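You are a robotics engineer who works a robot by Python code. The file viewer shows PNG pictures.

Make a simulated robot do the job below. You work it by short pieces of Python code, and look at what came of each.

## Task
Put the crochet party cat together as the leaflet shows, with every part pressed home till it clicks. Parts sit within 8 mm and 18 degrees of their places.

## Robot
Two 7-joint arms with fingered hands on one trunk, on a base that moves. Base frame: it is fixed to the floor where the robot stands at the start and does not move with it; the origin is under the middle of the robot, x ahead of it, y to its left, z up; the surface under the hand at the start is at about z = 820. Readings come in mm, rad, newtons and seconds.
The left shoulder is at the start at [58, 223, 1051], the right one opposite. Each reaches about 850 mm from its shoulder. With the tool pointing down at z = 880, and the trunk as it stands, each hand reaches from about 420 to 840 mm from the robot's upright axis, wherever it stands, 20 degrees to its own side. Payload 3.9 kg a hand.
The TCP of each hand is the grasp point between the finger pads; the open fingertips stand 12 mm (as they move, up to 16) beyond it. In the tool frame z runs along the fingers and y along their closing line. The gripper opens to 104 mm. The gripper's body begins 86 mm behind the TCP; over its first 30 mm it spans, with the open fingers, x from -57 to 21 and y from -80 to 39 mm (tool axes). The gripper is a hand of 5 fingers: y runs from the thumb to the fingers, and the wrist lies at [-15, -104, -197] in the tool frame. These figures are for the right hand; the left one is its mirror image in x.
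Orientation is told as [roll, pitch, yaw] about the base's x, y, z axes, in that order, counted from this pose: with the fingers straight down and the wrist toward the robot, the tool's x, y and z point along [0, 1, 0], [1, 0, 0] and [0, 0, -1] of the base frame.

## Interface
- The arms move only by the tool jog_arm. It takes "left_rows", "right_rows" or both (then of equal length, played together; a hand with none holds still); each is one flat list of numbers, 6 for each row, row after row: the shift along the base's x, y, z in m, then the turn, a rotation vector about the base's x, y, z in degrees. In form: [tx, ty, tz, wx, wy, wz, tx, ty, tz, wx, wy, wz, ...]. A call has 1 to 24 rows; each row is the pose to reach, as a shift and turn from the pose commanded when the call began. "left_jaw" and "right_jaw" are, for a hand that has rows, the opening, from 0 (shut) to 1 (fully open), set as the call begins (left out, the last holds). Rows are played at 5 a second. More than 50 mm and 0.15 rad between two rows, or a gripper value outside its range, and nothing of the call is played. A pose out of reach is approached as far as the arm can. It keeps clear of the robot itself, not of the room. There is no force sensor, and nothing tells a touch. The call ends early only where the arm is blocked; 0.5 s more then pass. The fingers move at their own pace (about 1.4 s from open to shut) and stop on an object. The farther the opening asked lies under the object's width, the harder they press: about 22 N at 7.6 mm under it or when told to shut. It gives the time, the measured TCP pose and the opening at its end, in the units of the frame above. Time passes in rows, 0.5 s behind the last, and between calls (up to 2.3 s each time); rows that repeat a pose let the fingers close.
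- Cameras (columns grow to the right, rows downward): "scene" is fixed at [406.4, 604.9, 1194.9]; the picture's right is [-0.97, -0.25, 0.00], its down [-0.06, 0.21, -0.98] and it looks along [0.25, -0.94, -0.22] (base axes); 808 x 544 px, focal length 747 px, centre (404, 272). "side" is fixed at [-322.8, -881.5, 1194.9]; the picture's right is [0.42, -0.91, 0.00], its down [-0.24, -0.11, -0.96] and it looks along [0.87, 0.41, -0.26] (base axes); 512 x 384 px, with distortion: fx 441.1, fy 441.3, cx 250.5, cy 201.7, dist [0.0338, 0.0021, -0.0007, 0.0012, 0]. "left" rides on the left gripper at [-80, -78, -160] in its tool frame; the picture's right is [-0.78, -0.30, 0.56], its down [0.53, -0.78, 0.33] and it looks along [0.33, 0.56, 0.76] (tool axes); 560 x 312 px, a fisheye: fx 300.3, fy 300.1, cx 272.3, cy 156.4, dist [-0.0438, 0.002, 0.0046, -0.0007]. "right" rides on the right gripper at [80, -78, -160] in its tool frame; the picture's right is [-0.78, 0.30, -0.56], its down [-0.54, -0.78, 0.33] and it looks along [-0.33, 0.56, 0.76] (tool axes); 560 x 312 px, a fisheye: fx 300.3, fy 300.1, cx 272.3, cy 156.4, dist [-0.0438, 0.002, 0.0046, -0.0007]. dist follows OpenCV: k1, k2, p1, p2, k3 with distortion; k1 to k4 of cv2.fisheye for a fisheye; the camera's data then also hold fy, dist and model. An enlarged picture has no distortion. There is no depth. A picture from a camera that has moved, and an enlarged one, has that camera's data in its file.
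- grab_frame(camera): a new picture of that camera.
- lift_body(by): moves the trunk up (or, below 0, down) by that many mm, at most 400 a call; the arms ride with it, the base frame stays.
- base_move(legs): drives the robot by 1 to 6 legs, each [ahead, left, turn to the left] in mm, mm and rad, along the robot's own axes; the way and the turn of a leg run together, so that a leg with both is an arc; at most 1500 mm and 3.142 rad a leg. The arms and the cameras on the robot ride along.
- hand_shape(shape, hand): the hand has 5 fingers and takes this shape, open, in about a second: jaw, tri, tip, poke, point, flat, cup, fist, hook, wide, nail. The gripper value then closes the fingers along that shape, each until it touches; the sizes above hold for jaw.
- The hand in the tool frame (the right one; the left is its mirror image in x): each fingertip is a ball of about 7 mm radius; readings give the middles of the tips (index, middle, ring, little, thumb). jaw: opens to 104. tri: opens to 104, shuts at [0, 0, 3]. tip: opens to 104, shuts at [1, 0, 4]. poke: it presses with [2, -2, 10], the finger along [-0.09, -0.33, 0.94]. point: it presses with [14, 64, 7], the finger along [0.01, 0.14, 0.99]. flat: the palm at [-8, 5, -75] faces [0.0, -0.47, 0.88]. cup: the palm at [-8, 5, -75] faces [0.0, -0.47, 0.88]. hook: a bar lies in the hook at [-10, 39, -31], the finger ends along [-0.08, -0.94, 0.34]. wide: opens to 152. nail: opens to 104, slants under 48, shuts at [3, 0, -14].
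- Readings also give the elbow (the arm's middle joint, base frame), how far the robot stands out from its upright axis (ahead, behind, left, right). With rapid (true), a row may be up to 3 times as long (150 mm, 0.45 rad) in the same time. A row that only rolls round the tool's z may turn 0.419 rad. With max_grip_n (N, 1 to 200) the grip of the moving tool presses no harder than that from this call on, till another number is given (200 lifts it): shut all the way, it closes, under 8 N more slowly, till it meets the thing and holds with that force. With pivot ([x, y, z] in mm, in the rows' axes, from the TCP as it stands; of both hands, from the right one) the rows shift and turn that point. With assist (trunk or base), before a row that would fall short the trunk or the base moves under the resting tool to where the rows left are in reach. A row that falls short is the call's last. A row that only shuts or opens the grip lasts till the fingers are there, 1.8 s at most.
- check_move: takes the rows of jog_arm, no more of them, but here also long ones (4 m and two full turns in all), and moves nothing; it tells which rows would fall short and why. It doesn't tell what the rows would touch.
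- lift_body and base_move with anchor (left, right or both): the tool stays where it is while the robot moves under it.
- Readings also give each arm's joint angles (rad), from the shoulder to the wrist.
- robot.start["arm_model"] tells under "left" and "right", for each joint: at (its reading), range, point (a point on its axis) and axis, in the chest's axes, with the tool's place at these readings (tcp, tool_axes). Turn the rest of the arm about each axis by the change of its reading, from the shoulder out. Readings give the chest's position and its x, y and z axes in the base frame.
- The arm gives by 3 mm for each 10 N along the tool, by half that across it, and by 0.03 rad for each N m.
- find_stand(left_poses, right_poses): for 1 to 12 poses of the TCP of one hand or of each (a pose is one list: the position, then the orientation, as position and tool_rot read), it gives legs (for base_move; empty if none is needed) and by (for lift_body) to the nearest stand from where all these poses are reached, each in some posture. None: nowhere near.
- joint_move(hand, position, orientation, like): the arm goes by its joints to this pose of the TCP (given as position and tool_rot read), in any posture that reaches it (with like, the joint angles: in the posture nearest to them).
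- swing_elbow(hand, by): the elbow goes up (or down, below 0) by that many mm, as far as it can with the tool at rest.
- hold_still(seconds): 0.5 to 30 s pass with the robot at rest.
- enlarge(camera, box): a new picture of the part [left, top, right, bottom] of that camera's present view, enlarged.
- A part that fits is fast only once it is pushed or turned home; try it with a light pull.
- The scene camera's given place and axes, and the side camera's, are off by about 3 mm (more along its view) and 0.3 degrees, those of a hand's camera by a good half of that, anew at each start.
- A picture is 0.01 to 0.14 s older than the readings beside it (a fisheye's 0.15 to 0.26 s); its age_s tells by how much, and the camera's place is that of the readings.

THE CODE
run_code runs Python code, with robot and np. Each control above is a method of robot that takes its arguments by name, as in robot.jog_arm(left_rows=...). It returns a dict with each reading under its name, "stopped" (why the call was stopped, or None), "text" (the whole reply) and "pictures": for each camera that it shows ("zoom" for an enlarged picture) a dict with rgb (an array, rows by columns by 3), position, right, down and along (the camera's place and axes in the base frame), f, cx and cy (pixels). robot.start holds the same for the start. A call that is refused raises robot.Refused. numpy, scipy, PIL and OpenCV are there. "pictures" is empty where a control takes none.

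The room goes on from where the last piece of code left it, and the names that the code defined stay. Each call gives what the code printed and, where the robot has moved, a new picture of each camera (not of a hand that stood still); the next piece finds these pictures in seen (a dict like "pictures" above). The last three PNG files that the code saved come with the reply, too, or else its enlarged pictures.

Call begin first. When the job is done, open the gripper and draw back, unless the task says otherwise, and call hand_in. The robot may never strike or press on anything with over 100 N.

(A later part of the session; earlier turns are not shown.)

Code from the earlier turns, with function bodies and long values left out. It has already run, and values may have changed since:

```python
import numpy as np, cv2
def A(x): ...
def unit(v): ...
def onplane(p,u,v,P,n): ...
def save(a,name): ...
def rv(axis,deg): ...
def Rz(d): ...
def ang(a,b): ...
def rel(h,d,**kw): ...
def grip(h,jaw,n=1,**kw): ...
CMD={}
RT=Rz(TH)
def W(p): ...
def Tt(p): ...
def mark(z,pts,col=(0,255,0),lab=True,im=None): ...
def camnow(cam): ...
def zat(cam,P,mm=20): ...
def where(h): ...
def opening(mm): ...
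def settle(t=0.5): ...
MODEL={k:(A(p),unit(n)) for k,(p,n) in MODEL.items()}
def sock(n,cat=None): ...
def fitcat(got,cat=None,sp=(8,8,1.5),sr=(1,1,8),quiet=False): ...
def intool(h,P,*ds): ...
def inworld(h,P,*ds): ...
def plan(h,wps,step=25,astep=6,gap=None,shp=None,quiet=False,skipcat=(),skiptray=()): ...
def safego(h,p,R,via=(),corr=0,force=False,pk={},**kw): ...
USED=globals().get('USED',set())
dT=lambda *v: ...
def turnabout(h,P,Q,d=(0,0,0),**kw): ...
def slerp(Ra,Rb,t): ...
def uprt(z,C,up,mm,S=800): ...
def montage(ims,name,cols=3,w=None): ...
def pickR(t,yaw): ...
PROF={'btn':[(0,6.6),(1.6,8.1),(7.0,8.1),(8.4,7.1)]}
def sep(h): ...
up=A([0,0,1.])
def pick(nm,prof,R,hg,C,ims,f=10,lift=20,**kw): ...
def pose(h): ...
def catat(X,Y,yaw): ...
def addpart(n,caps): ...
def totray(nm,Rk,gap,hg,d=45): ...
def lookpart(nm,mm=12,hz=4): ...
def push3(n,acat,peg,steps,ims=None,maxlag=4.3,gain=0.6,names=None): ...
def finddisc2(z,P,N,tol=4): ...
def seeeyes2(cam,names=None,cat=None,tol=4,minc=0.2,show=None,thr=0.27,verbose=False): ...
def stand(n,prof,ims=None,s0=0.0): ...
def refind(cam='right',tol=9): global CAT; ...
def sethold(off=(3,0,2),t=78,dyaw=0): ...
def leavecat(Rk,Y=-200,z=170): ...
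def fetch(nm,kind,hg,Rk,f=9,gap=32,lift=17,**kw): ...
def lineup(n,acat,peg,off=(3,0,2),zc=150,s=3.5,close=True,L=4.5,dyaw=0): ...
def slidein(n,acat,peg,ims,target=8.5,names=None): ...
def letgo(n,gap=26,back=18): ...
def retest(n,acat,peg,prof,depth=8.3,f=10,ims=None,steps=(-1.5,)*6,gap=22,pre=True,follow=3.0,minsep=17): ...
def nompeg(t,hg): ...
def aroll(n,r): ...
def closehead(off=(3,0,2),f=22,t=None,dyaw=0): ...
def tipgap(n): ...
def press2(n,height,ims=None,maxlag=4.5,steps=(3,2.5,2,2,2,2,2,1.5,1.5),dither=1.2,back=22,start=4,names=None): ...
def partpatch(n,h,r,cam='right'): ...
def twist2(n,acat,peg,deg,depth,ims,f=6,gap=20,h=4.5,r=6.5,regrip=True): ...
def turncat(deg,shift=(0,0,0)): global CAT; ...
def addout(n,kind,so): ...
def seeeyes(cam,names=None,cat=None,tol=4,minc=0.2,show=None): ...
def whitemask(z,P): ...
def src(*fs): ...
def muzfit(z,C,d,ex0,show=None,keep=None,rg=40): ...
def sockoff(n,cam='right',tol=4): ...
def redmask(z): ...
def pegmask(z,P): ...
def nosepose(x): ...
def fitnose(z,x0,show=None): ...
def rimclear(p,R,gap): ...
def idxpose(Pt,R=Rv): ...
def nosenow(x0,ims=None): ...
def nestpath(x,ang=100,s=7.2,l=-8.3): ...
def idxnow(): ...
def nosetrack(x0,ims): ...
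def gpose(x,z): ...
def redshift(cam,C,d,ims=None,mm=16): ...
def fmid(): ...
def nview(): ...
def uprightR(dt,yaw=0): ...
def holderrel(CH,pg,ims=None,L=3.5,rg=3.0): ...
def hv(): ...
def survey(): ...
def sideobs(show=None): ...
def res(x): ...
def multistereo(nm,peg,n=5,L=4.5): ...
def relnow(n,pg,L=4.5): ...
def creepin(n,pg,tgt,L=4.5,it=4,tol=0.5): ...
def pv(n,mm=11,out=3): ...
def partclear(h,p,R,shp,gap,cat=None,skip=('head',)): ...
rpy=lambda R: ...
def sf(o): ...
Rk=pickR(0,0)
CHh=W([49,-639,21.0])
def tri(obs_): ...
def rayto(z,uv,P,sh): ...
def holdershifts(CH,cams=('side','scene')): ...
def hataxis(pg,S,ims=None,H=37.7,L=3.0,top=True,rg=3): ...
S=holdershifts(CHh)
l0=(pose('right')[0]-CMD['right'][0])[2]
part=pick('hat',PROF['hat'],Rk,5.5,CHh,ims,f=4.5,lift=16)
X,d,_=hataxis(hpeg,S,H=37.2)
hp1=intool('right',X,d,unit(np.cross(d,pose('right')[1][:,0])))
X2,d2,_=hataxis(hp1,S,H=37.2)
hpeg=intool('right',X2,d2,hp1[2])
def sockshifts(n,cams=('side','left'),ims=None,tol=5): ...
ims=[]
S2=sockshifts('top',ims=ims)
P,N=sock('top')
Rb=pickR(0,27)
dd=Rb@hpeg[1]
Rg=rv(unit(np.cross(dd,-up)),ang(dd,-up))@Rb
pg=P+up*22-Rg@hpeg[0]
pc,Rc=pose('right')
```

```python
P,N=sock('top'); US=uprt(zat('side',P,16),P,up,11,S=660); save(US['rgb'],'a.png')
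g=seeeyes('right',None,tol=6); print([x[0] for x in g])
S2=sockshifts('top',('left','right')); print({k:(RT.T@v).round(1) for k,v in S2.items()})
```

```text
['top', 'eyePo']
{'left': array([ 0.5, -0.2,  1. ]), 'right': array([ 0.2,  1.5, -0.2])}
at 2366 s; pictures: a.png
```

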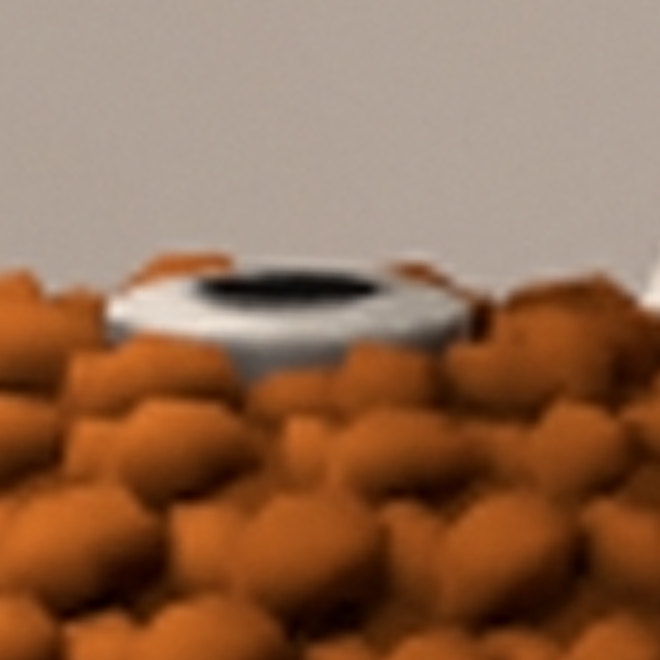

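```python
SIDE=onplane(US,290,288,P,unit(P-A(US['position'])))-P; print(RT.T@SIDE)
def toprel(n,pg,ims=None,L=3.5,rg=3):
    S=sockshifts(n,('left',),ims,tol=4); S['side']=SIDE
    X,d,m=hataxis(pg,S,ims,L=L,top=False,rg=rg); e=X-sock(n)[0]
    print('tip vs hole',(RT.T@e).round(2),'miss %.2f'%m,'lag %.1f sep %.1f'%((pose('right')[0]-CMD['right'][0])[2],sep('right')))
    return e,intool('right',X,d,inworld('right',*pg)[2])
e,hpeg=toprel('top',hpeg,rg=4)
for k,tg in enumerate([9,4,2.5,2.5,2.5]):
    rel('right',(up*tg-e)*(1 if k<2 else 0.75),step=3); settle(); ims=[]; e,hpeg=toprel('top',hpeg,ims)
    if k>=2 and np.hypot(e[0],e[1])<0.55 and e[2]<3.3: break
def tv(n,cams=('side','left'),mm=14,out=5,S=520):
    P,N=sock(n); return [uprt(zat(c,P+up*out,mm*1.42),P+up*out,up,mm,S=S)['rgb'] for c in cams]
montage(ims+tv('top'),'a.png',3)
```

```text
[-1.01  0.87  1.37]
tip vs hole [ 2.19 -1.01 22.29] miss 0.10 lag 1.4 sep 37.6
tip vs hole [-0.58 -1.29  7.06] miss 0.02 lag 0.4 sep 37.6
tip vs hole [-1.17  0.15  4.39] miss 0.01 lag 0.2 sep 37.6
tip vs hole [0.52 0.53 1.98] miss 0.03 lag -0.3 sep 37.6
tip vs hole [0.02 0.42 2.87] miss 0.01 lag 0.4 sep 37.6
at 2371 s; pictures: scene, right, side, a.png
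```

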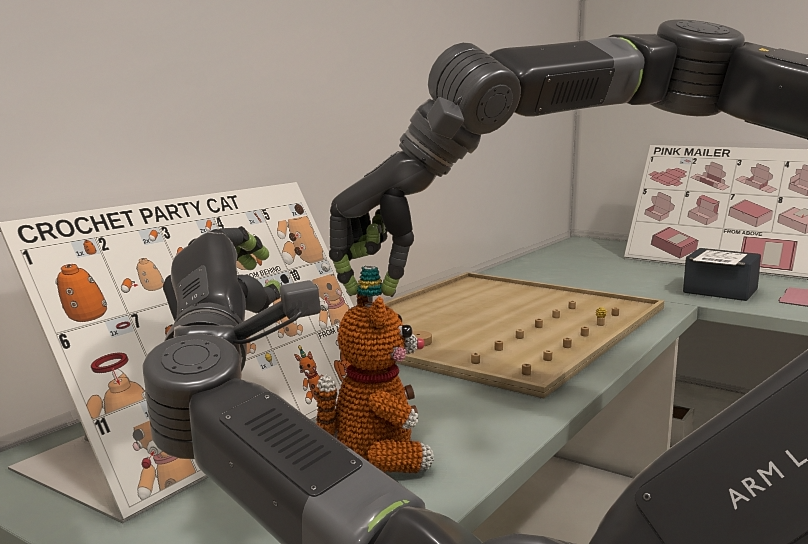

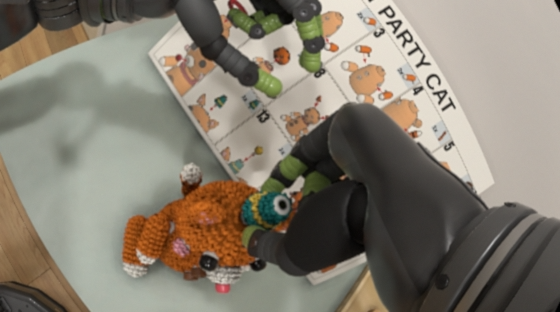

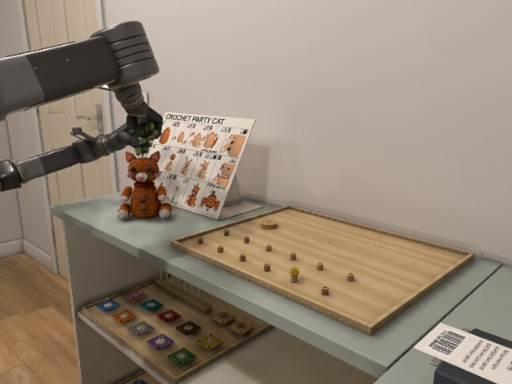

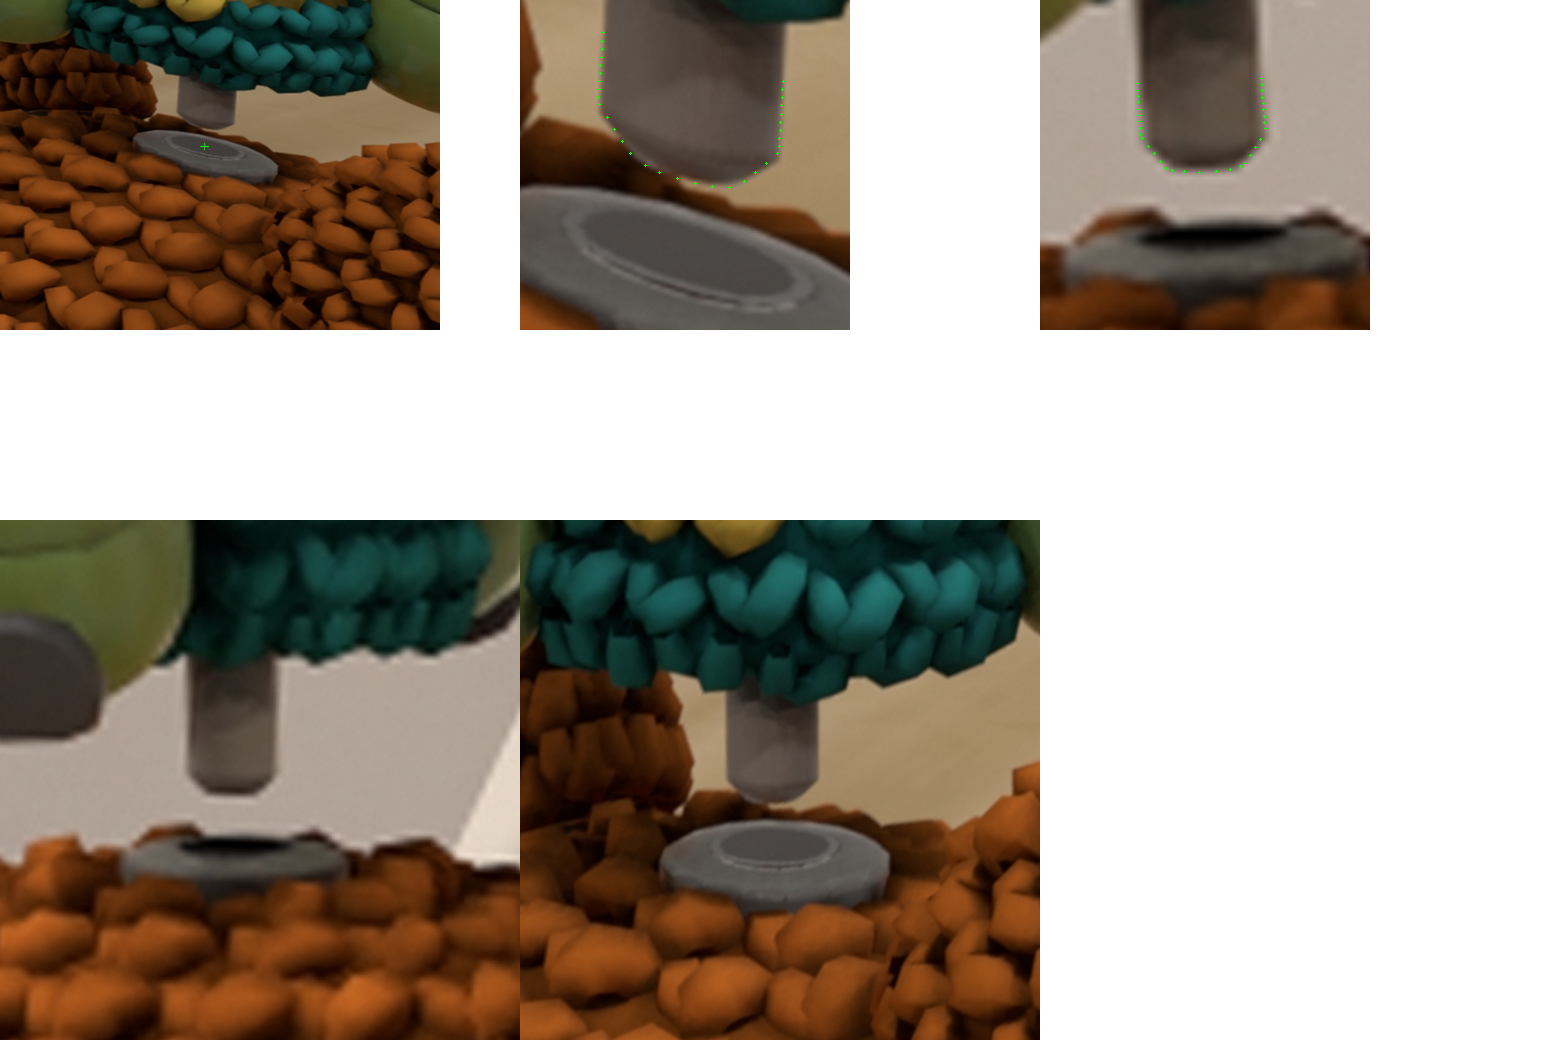

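```python
lag0=0.2
rel('right',A([-e[0]*0.6,-e[1]*0.6,-4.6]),step=1.6); settle(); print('lag %.1f'%((pose('right')[0]-CMD['right'][0])[2]-lag0),sep('right'))
montage(tv('top'),'a.png',2)
```

```text
lag -0.5 37.6
at 2373 s; pictures: scene, right, side, a.png
```

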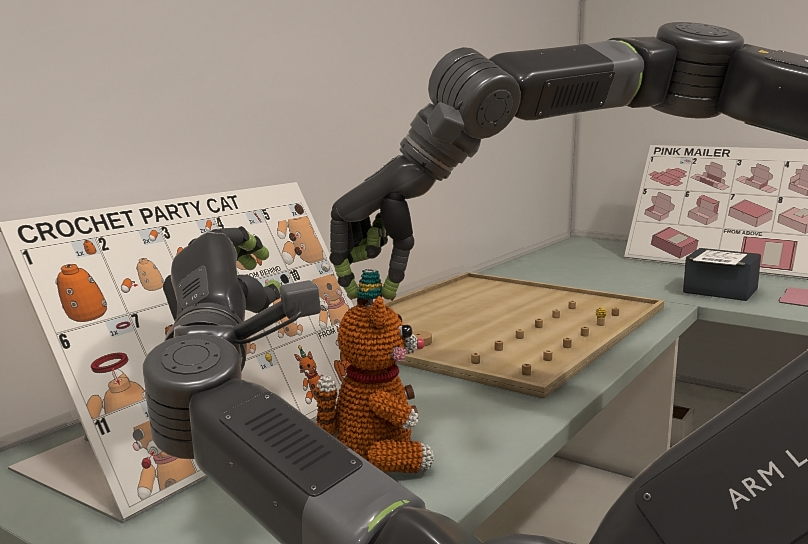

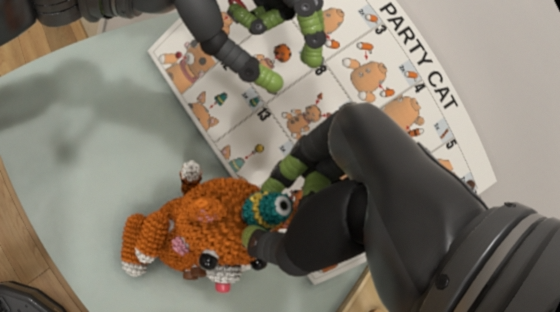

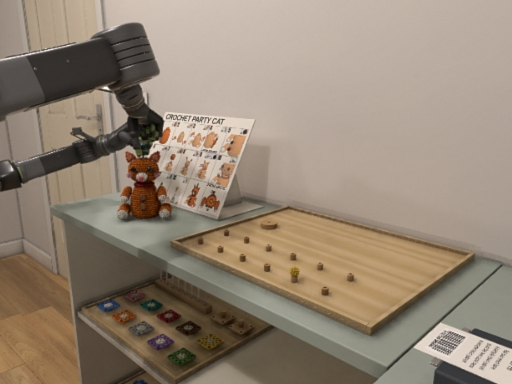

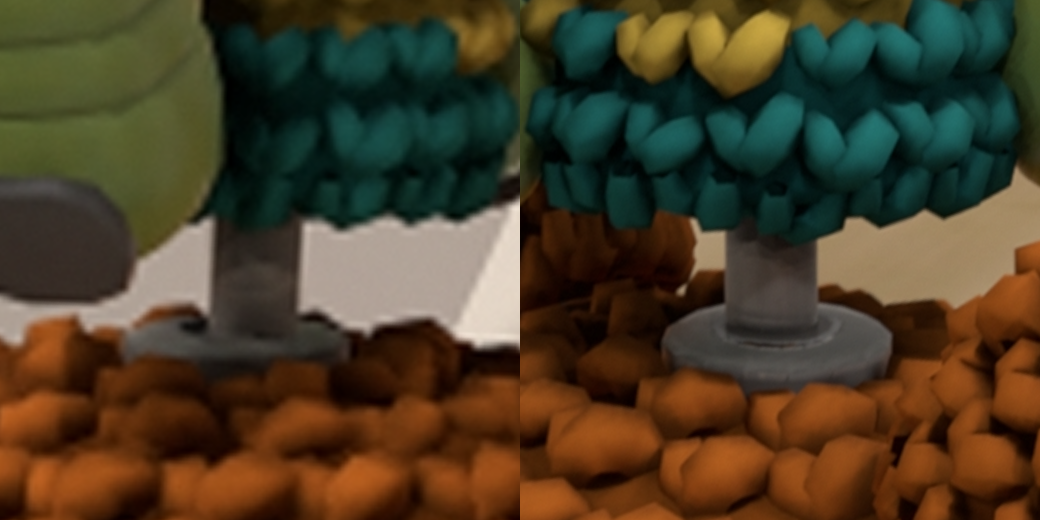

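```python
def lat2(n,ds,dl,cams=('side','left')):
    P=sock(n)[0]; M=[]
    for c in cams:
        o=A(camnow(c)['position']); v=P-o; M.append(unit(np.cross(v,up)))
    return np.linalg.solve(np.array(M+[up]),[ds,dl,0])
dl=lat2('top',-0.8,0.2); print(RT.T@dl); ims=[]
for k,s_ in enumerate((1.8,2.2)):
    rel('right',(dl if k==0 else 0)+A([0,0,-s_]),step=1.0); settle(); lag=(pose('right')[0]-CMD['right'][0])[2]-lag0; print('lag %.1f'%lag,sep('right')); ims+=tv('top',S=420)
    if lag>1.7: break
montage(ims,'a.png',4)
```

```text
[-0.51  0.71  0.  ]
lag -1.5 37.8
lag 0.6 37.5
at 2376 s; pictures: scene, right, side, a.png
```

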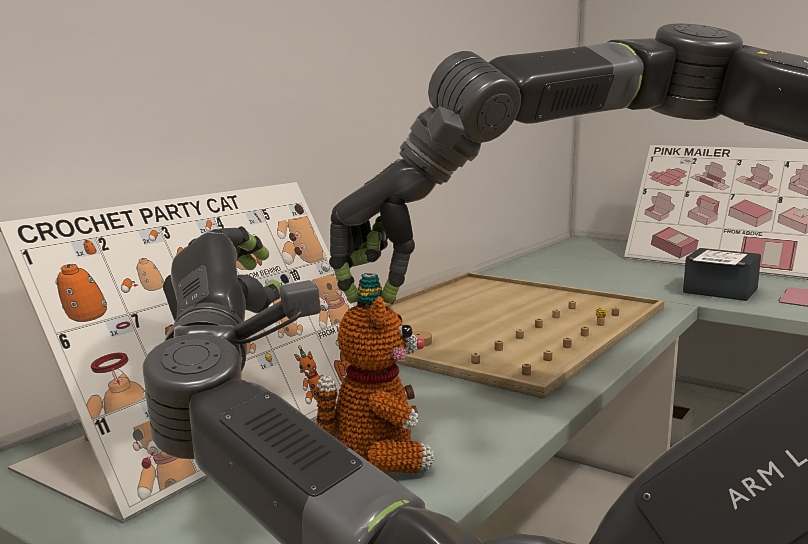

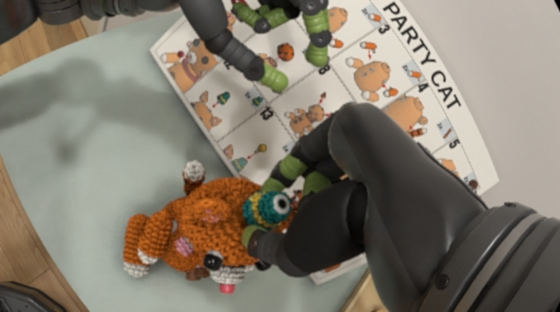

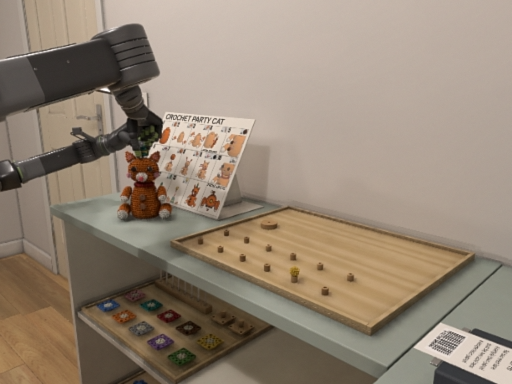

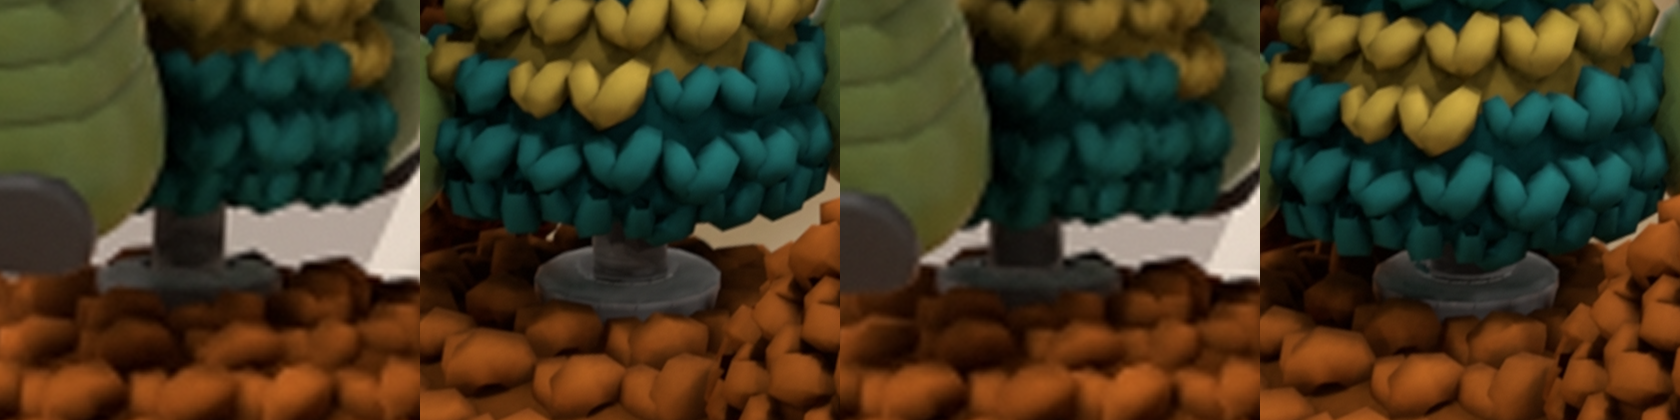

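```python
def sidev(): 
    P=sock('top')[0]; return uprt(zat('side',P+up*10,42),P+up*10,up,30,S=600)['rgb']
def shiftof(a,b,box,rg=70):
    g0,g1=[cv2.cvtColor(x,cv2.COLOR_RGB2GRAY).astype(np.float32) for x in (a,b)]; x0,y0,x1,y1=box
    X0,Y0=max(0,x0-rg),max(0,y0-rg); m=cv2.matchTemplate(g1[Y0:y1+rg,X0:x1+rg],g0[y0:y1,x0:x1],cv2.TM_CCOEFF_NORMED); _,mx,_,loc=cv2.minMaxLoc(m)
    return (loc[0]+X0-x0)/10,-(loc[1]+Y0-y0)/10,round(mx,2)
v0=sidev(); ims=[v0]; HB=(275,130,370,310); HD=(150,430,450,520)
grip('right',0,n=1,max_grip_n=13); settle()
for k in range(7):
    rel('right',[0,0,-1.6],step=0.9); settle(); lag=(pose('right')[0]-CMD['right'][0])[2]-lag0; v=sidev()
    print('lag %.1f sep %.1f'%(lag,sep('right')),'hat',shiftof(v0,v,HB),'head',shiftof(v0,v,HD))
    if lag>4.3 or sep('right')<30: break
ims+=[v]+tv('top',('left',),S=600); montage(ims,'a.png',3)
```

```text
lag -1.0 sep 35.6 hat (-0.8, -2.0, 0.98) head (-0.3, 0.0, 0.98)
lag 0.3 sep 35.5 hat (1.0, -3.4, 0.98) head (0.0, -0.1, 0.95)
lag 0.5 sep 34.8 hat (0.3, -4.4, 0.97) head (-0.3, -0.1, 0.9)
lag 1.9 sep 34.8 hat (0.2, -4.5, 0.97) head (-0.5, 0.0, 0.88)
lag 2.0 sep 34.8 hat (0.5, -4.5, 0.97) head (-0.3, -0.1, 0.87)
lag 3.4 sep 35.4 hat (0.3, -4.4, 0.97) head (-0.5, 0.1, 0.85)
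lag 5.4 sep 35.4 hat (0.3, -4.4, 0.97) head (-0.6, 0.1, 0.84)
at 2386 s; pictures: scene, right, side, a.png
```

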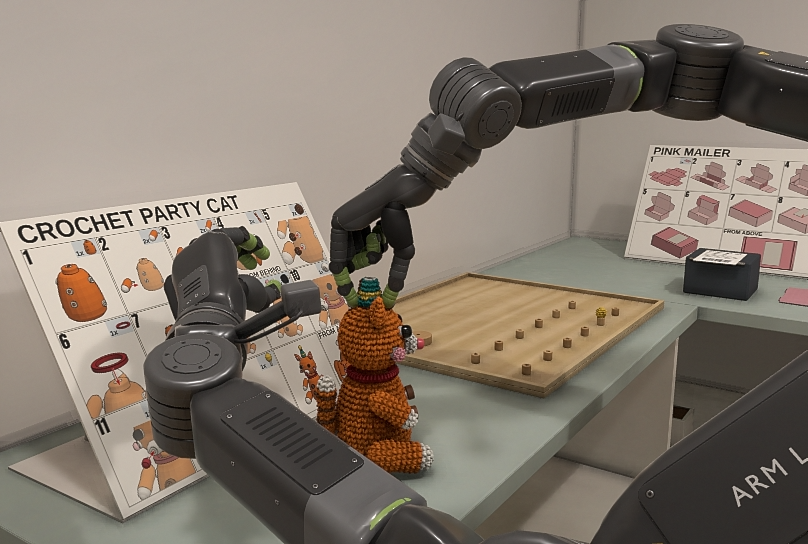

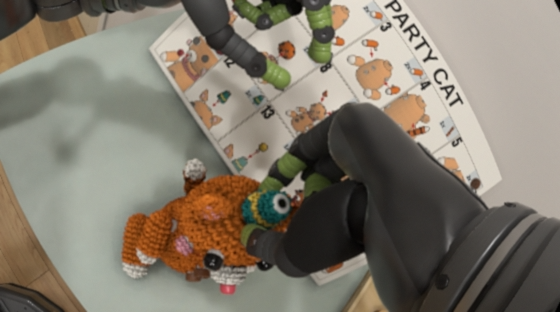

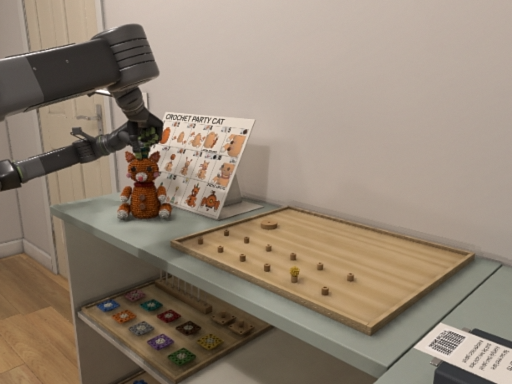

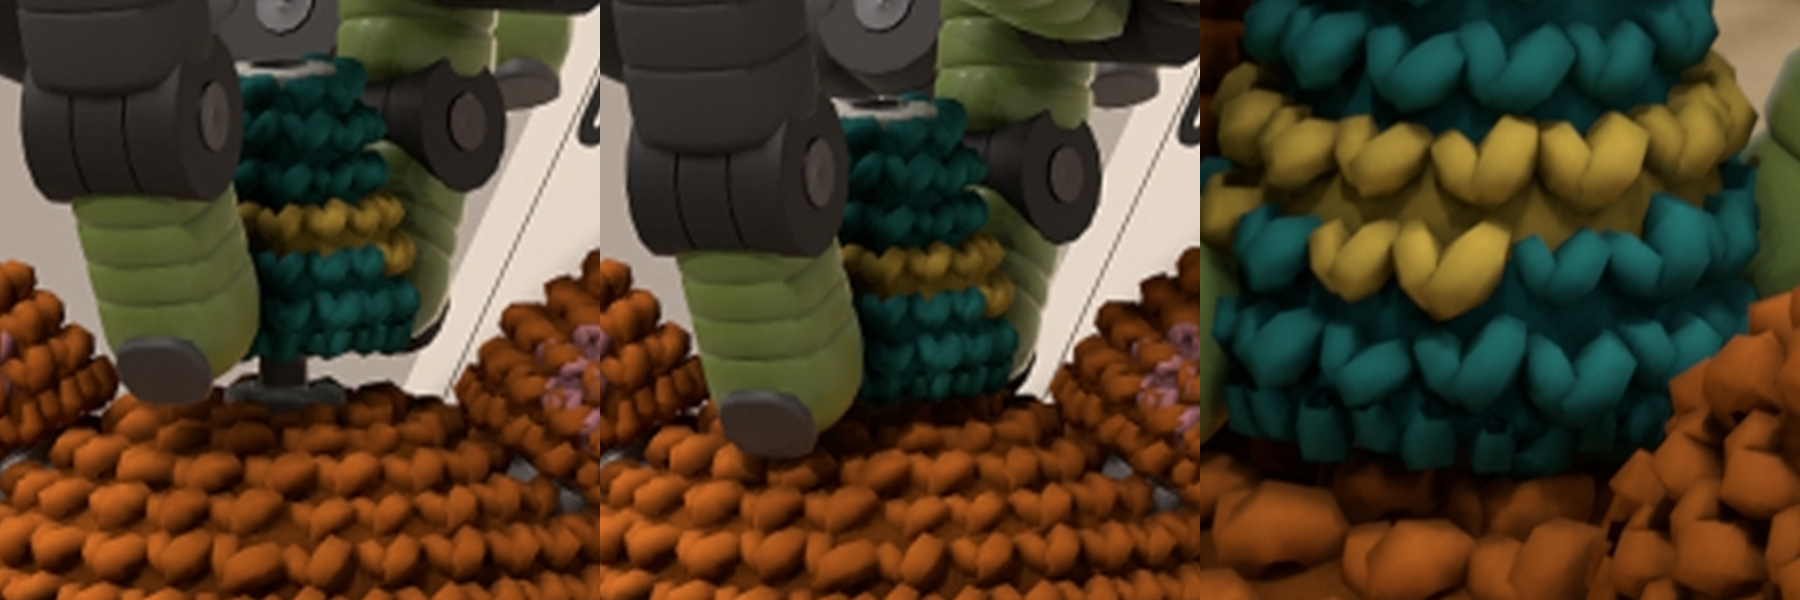

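```python
v1=v; HB=(275,170,370,350); HD=(150,480,450,560)
rel('right',[0,0,4.5],step=1.5); settle(); grip('right',0,n=1,max_grip_n=10); tot=0
for k in range(5):
    rel('right',[0,0,1.4],step=0.9); settle(); tot+=1.4; lag=(pose('right')[0]-CMD['right'][0])[2]-lag0; v=sidev(); a_,b_=shiftof(v1,v,HB),shiftof(v1,v,HD,38)
    print('lag %.1f sep %.1f'%(lag,sep('right')),'hat',a_,'head',b_)
    if a_[1]>2.0: break
montage([v1,v],'a.png',2)
```

```text
lag 0.4 sep 36.0 hat (-1.4, -0.1, 0.97) head (-2.1, -0.2, 0.97)
lag -0.4 sep 35.2 hat (-0.7, 0.1, 0.97) head (-1.5, 0.0, 0.96)
lag -0.2 sep 35.3 hat (-0.9, -0.1, 0.97) head (-1.1, -0.3, 0.99)
lag -0.6 sep 35.3 hat (0.2, 0.7, 0.97) head (-0.2, 0.5, 0.97)
lag -1.1 sep 35.3 hat (0.1, 3.4, 0.97) head (0.0, 3.3, 0.99)
at 2394 s; pictures: scene, right, side, a.png
```

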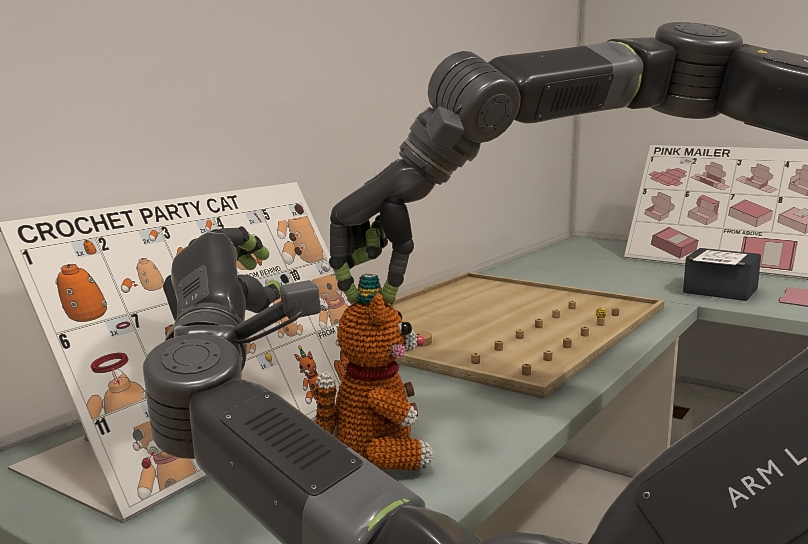

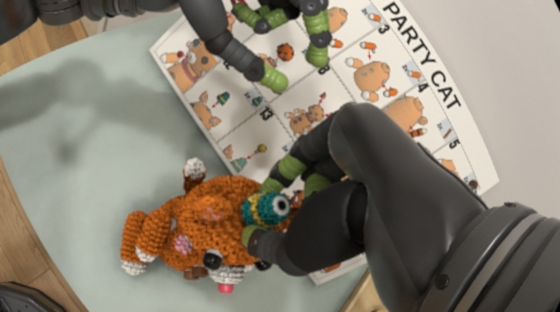

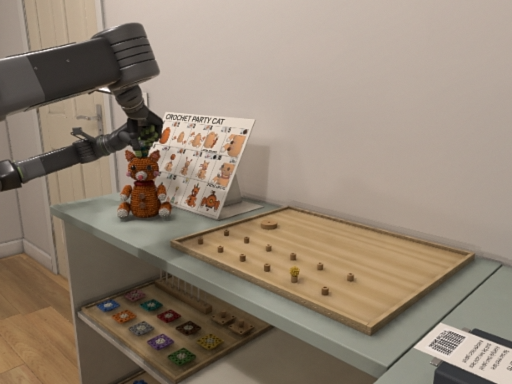

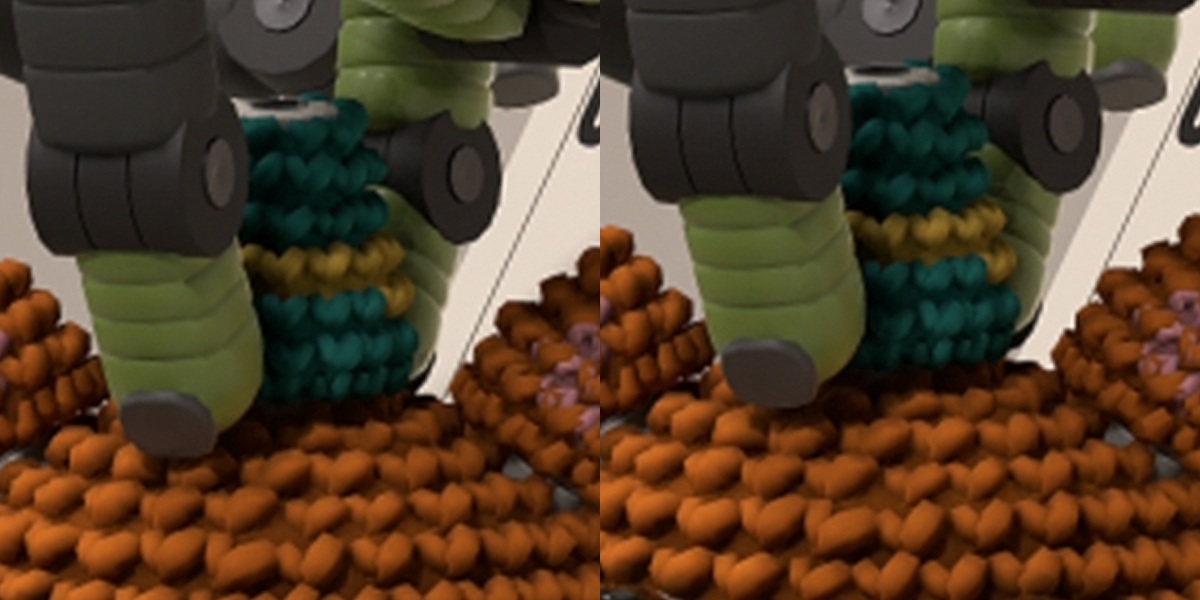

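```python
Pa=inworld('right',*hpeg)[0]; print(Tt(Pa)); p,R=pose('right'); Q=Rz(-49.5); sh=W([5.8,1.6,0])-W([Tt(Pa)[0],Tt(Pa)[1],0])
plan('right',[(Pa+Q@(p-Pa)+sh,Q@R)],skipcat=('head','earP','earM'))
turnabout('right',Pa,Q,d=sh+A([0,0,-0.8]),astep=4,step=3); settle()
rel('right',[0,0,-3.0],step=1.0); settle(); where('right'); print(sep('right'))
```

```text
[  8.86   1.62 159.65]
right plan: err 0.0 margin 0.33 q6 -1.23 {'cat': (0.6, 'tht', 'earP')} elbow [-202. -253.  356.]
right T [  7.4   5.9 177.4] gap 17.6 cmd err [0.8 0.4 0.4] 0.6 elbow [-212. -250.  397.] q [1.871, -0.063, -1.738, 1.204, 1.213, -1.543, 1.681]
36.0
at 2399 s; pictures: scene, right, side
```

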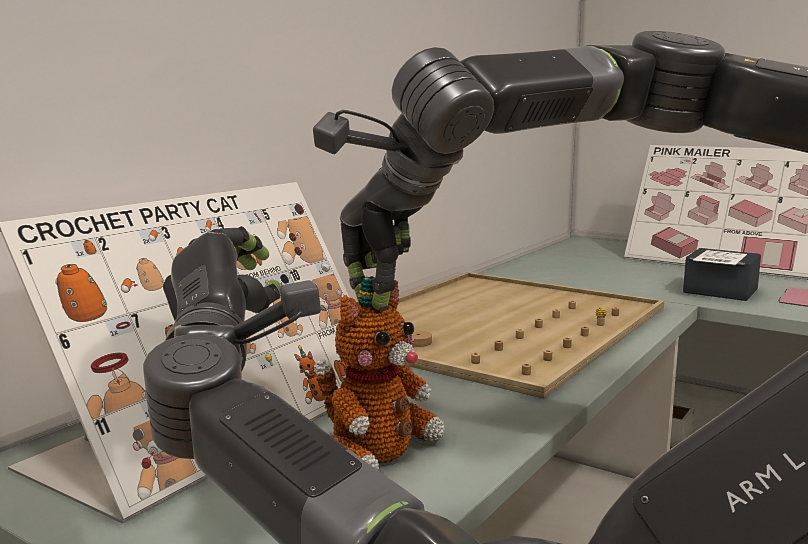

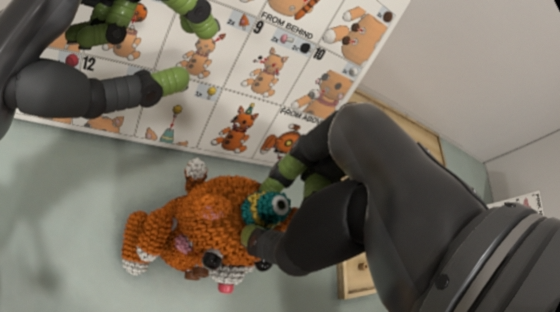

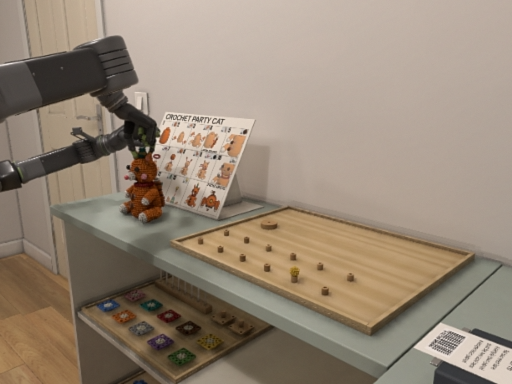

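```python
rel('right',[0,0,-1.2],step=0.6); settle(); print((pose('right')[0]-CMD['right'][0]).round(1))
grip('right',0,n=1,max_grip_n=4); grip('right',opening(35),n=4); settle(); rel('right',[0,0,20],step=4); rel('right',[0,0,28],step=8); settle()
USED.add('top'); MODEL['hatS']=(MODEL['top'][0]+A([0,0,29.0]),A([0,0,1.]))
addpart('top',[(6,12,12.5,(0,0,0),(0,0,0)),(16,22,9,(0,0,0),(0,0,0))])
CAT=catat(6.5,3,1.0)
g=seeeyes2('right',['hatS'],tol=8,verbose=True)
P,N=sock('hatS'); montage([uprt(zat(c,P,45),P,up,32,S=520)['rgb'] for c in ('side','scene','left')],'a.png',3)
```

```text
[ 0.5 -0.3  0.6]
hatS 0.84;
at 2407 s; pictures: scene, right, side, a.png
```

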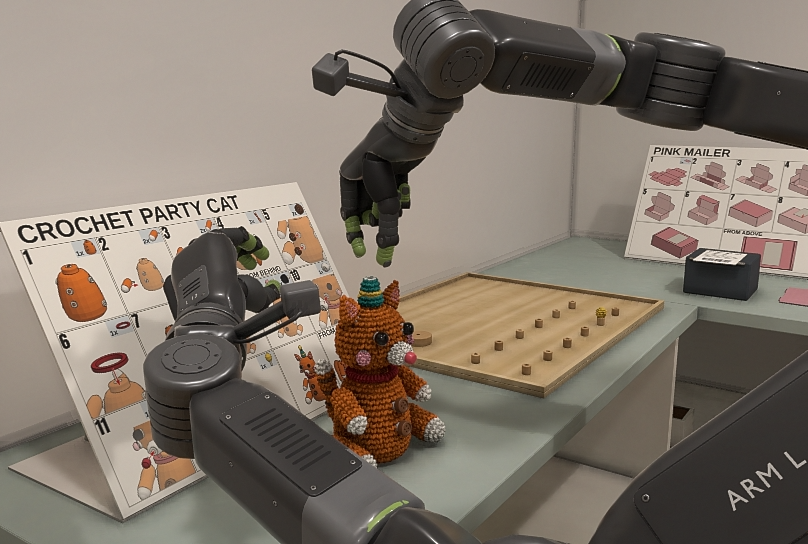

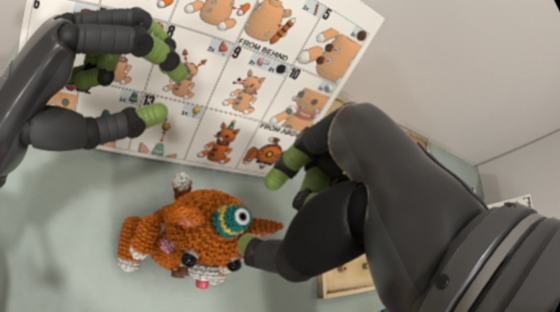

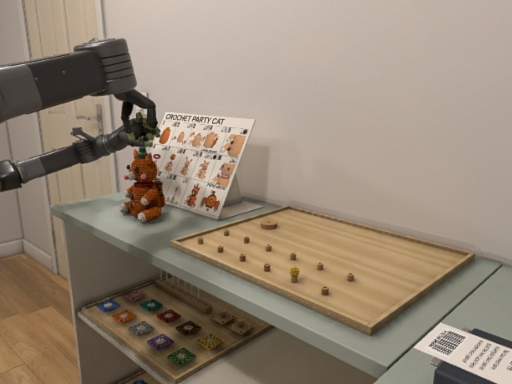

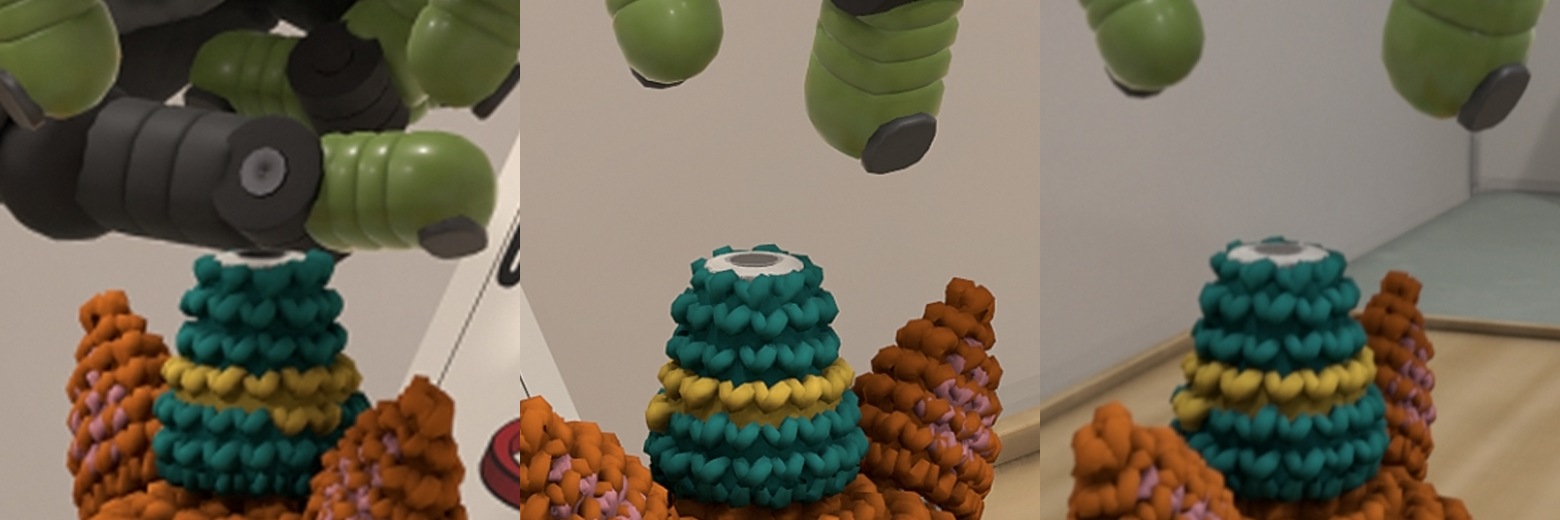

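```python
g=seeeyes('right',None,tol=6); print([x[0] for x in g]); CAT=fitcat(g,cat=CAT,sp=(5,5,1),sr=(0.2,0.2,3))
pl,Rl=pose('left'); safego('left',pl+dT(-70,75,-15),Rl,step=20); where('left')
pc,Rc=pose('right'); Rk=pickR(0,0); CP=W([-32,-569,21.0])
safego('right',CP+up*60,Rk,via=[(pc+dT(0,-100,10),slerp(Rc,Rk,0.5)),(W([-15,-400,170]),Rk)],step=32,astep=7)
P,N=sock('hatS'); UH={c:uprt(zat(c,P,16),P,up,11,S=660) for c in ('side','scene')}
montage([UH['side']['rgb'],UH['scene']['rgb']],'b.png',2)
ims=lookpart('pom',16,9); montage(ims,'a.png',3)
```

```text
['hatS', 'eyePo']
cat by ['right'] ['hatS', 'eyePo'] T [ 8.83  5.18 -4.4 ] rpy [-0.19 -0.22  2.41] res 0.04 sd [0.5 0.4 0.8 0.2 0.2 0.4]
left plan: err 0.0 margin 0.65 q6 -0.88 {} elbow [-371.  248.   52.]
left T [ 18.8 151.5 193.1] gap 18.8 cmd err [ 0.5 -3.4  1.8] 0.0 elbow [-398.  343.   95.] q [0.534, 0.63, -0.195, 1.429, 2.4, -0.766, -0.857]
right plan: err 0.0 margin 0.34 q6 -0.96 {'cat': (30.5, 'tht', 'top'), 'tray': (34.3, 'f0t', 'pom')} elbow [-439. -603.  273.]
at 2415 s; pictures: scene, right, left, side, b.png, a.png
```

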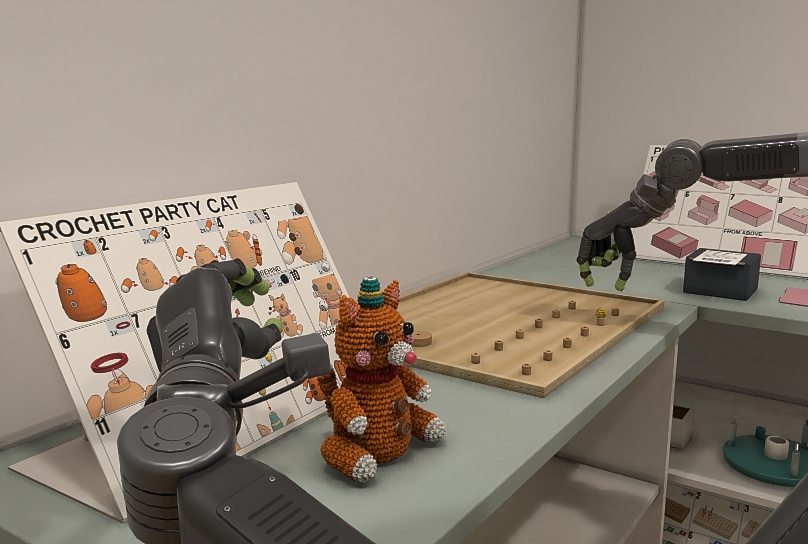

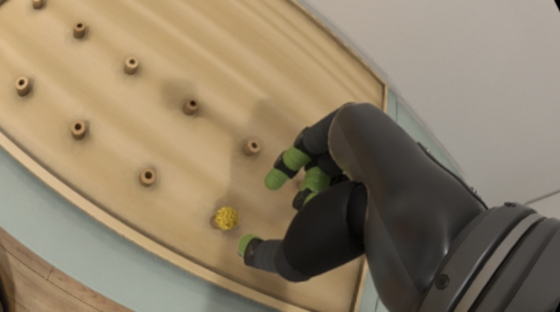

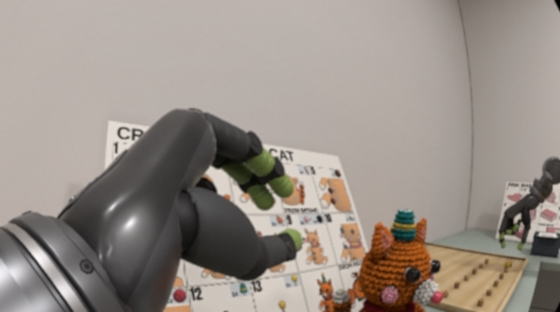

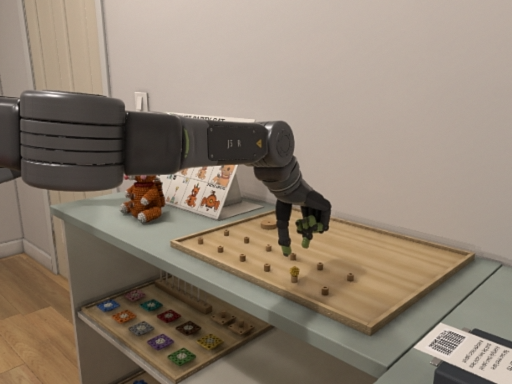

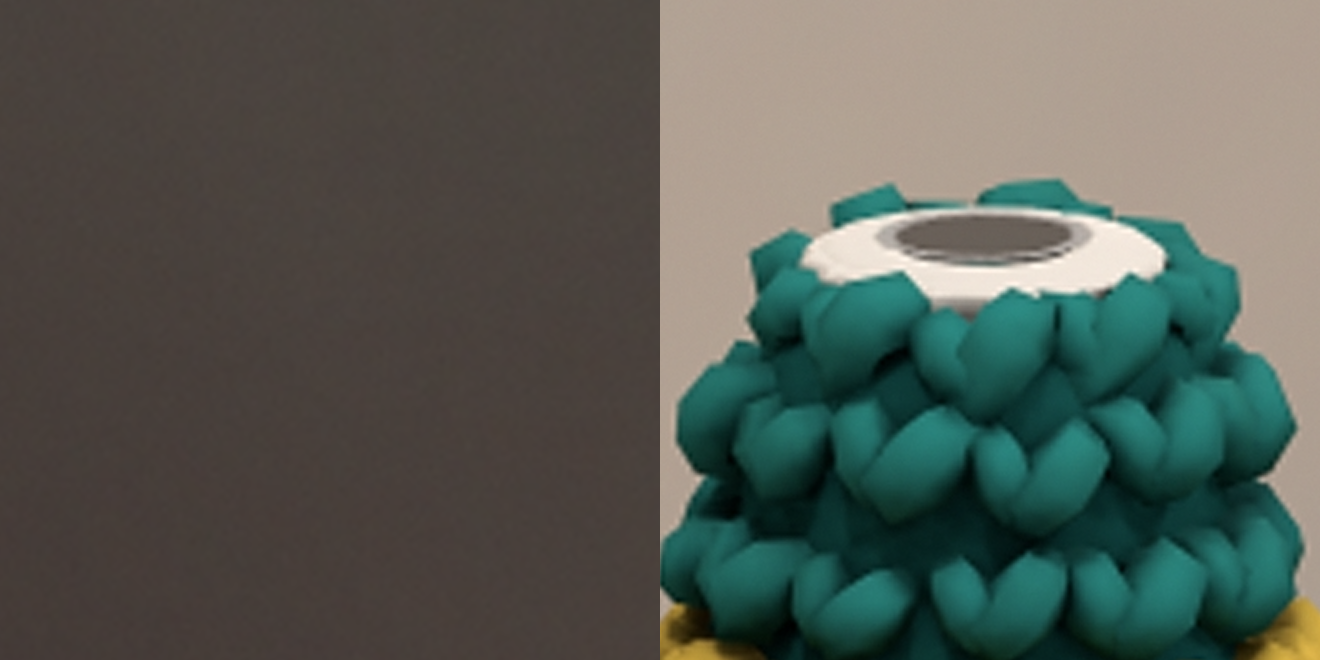

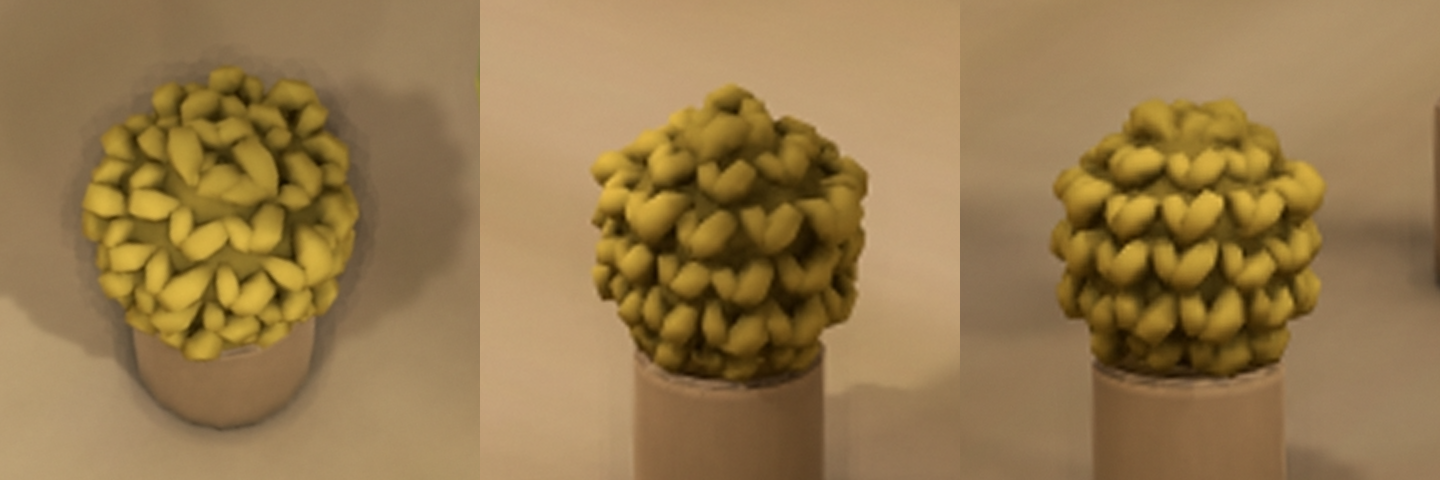

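```python
PSC=onplane(UH['scene'],324,235,P,unit(P-A(UH['scene']['position'])))
c_=Tt(CAT[0]); CAT=(W([c_[0]-1.8,c_[1]-1.0,-1.2]),RT@Rz(2.0))
PROF['pom']=[(0,5.5),(1.5,6.6),(4,8.6),(8,9.0),(12,8.9),(15.5,5.5),(17.5,3)]
C=totray('pom',Rk,32,8,d=30); ims=[]
part=pick('pom',PROF['pom'],Rk,8,C,ims,f=5,lift=16)
ppeg=(part[0]+part[1]*8.2,part[1],part[2])
S=holdershifts(CP); ims=[]; X,d,m=hataxis(ppeg,S,ims,top=False,L=4); print((RT.T@(X-CP)).round(2),m); ppeg=intool('right',X,d,inworld('right',*ppeg)[2]); print(ppeg)
settle(1.5); X2,d,m=hataxis(ppeg,S,None,top=False,L=4); print((X2-X).round(2),sep('right'))
montage([uprt(zat(c,CP+up*16,30),CP+up*16,up,21,S=630)['rgb'] for c in ('side','scene')],'a.png',2)
```

```text
right plan: err 0.0 margin 1.00 q6 -0.88 {'table': (39.9, 'f0t'), 'tray': (16.3, 'f0t', 'pom')} elbow [-438. -607.  274.]
right plan: err 0.0 margin 1.03 q6 -0.78 {'table': (13.4, 'f0t')} elbow [-435. -606.  277.]
  part moved [0.7 0.5 0.1] grown -0.27
  part moved [0.8 0.  0.4] grown -0.28
  off in tool [-2.5 -0.1  0.4]
  part moved [2.  1.2 0.3] grown -0.27
  off in tool [ 0.8 -0.3 -1.2]
  part moved [1.9 1.4 0.2] grown -0.25
  off in tool [-0.2 -0.1  1.1]
  part moved [ 1.2 -0.5  0.8] grown -0.31
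  off in tool [-0.3  0.9 -1.4]
  part moved [-0.3  0.1 -0.2] grown -0.12
sep 27.4 27.6
slip mm [-0.87  0.16]
[ 0.12 -0.16  9.54] 0.018795827831493982
(array([ 0.06, -1.69, 19.86]), array([-0., -0.,  1.]), array([-0.,  1.,  0.]))
[ 0.09  0.06 -0.1 ] 27.6
at 2429 s; pictures: scene, right, side, a.png
```

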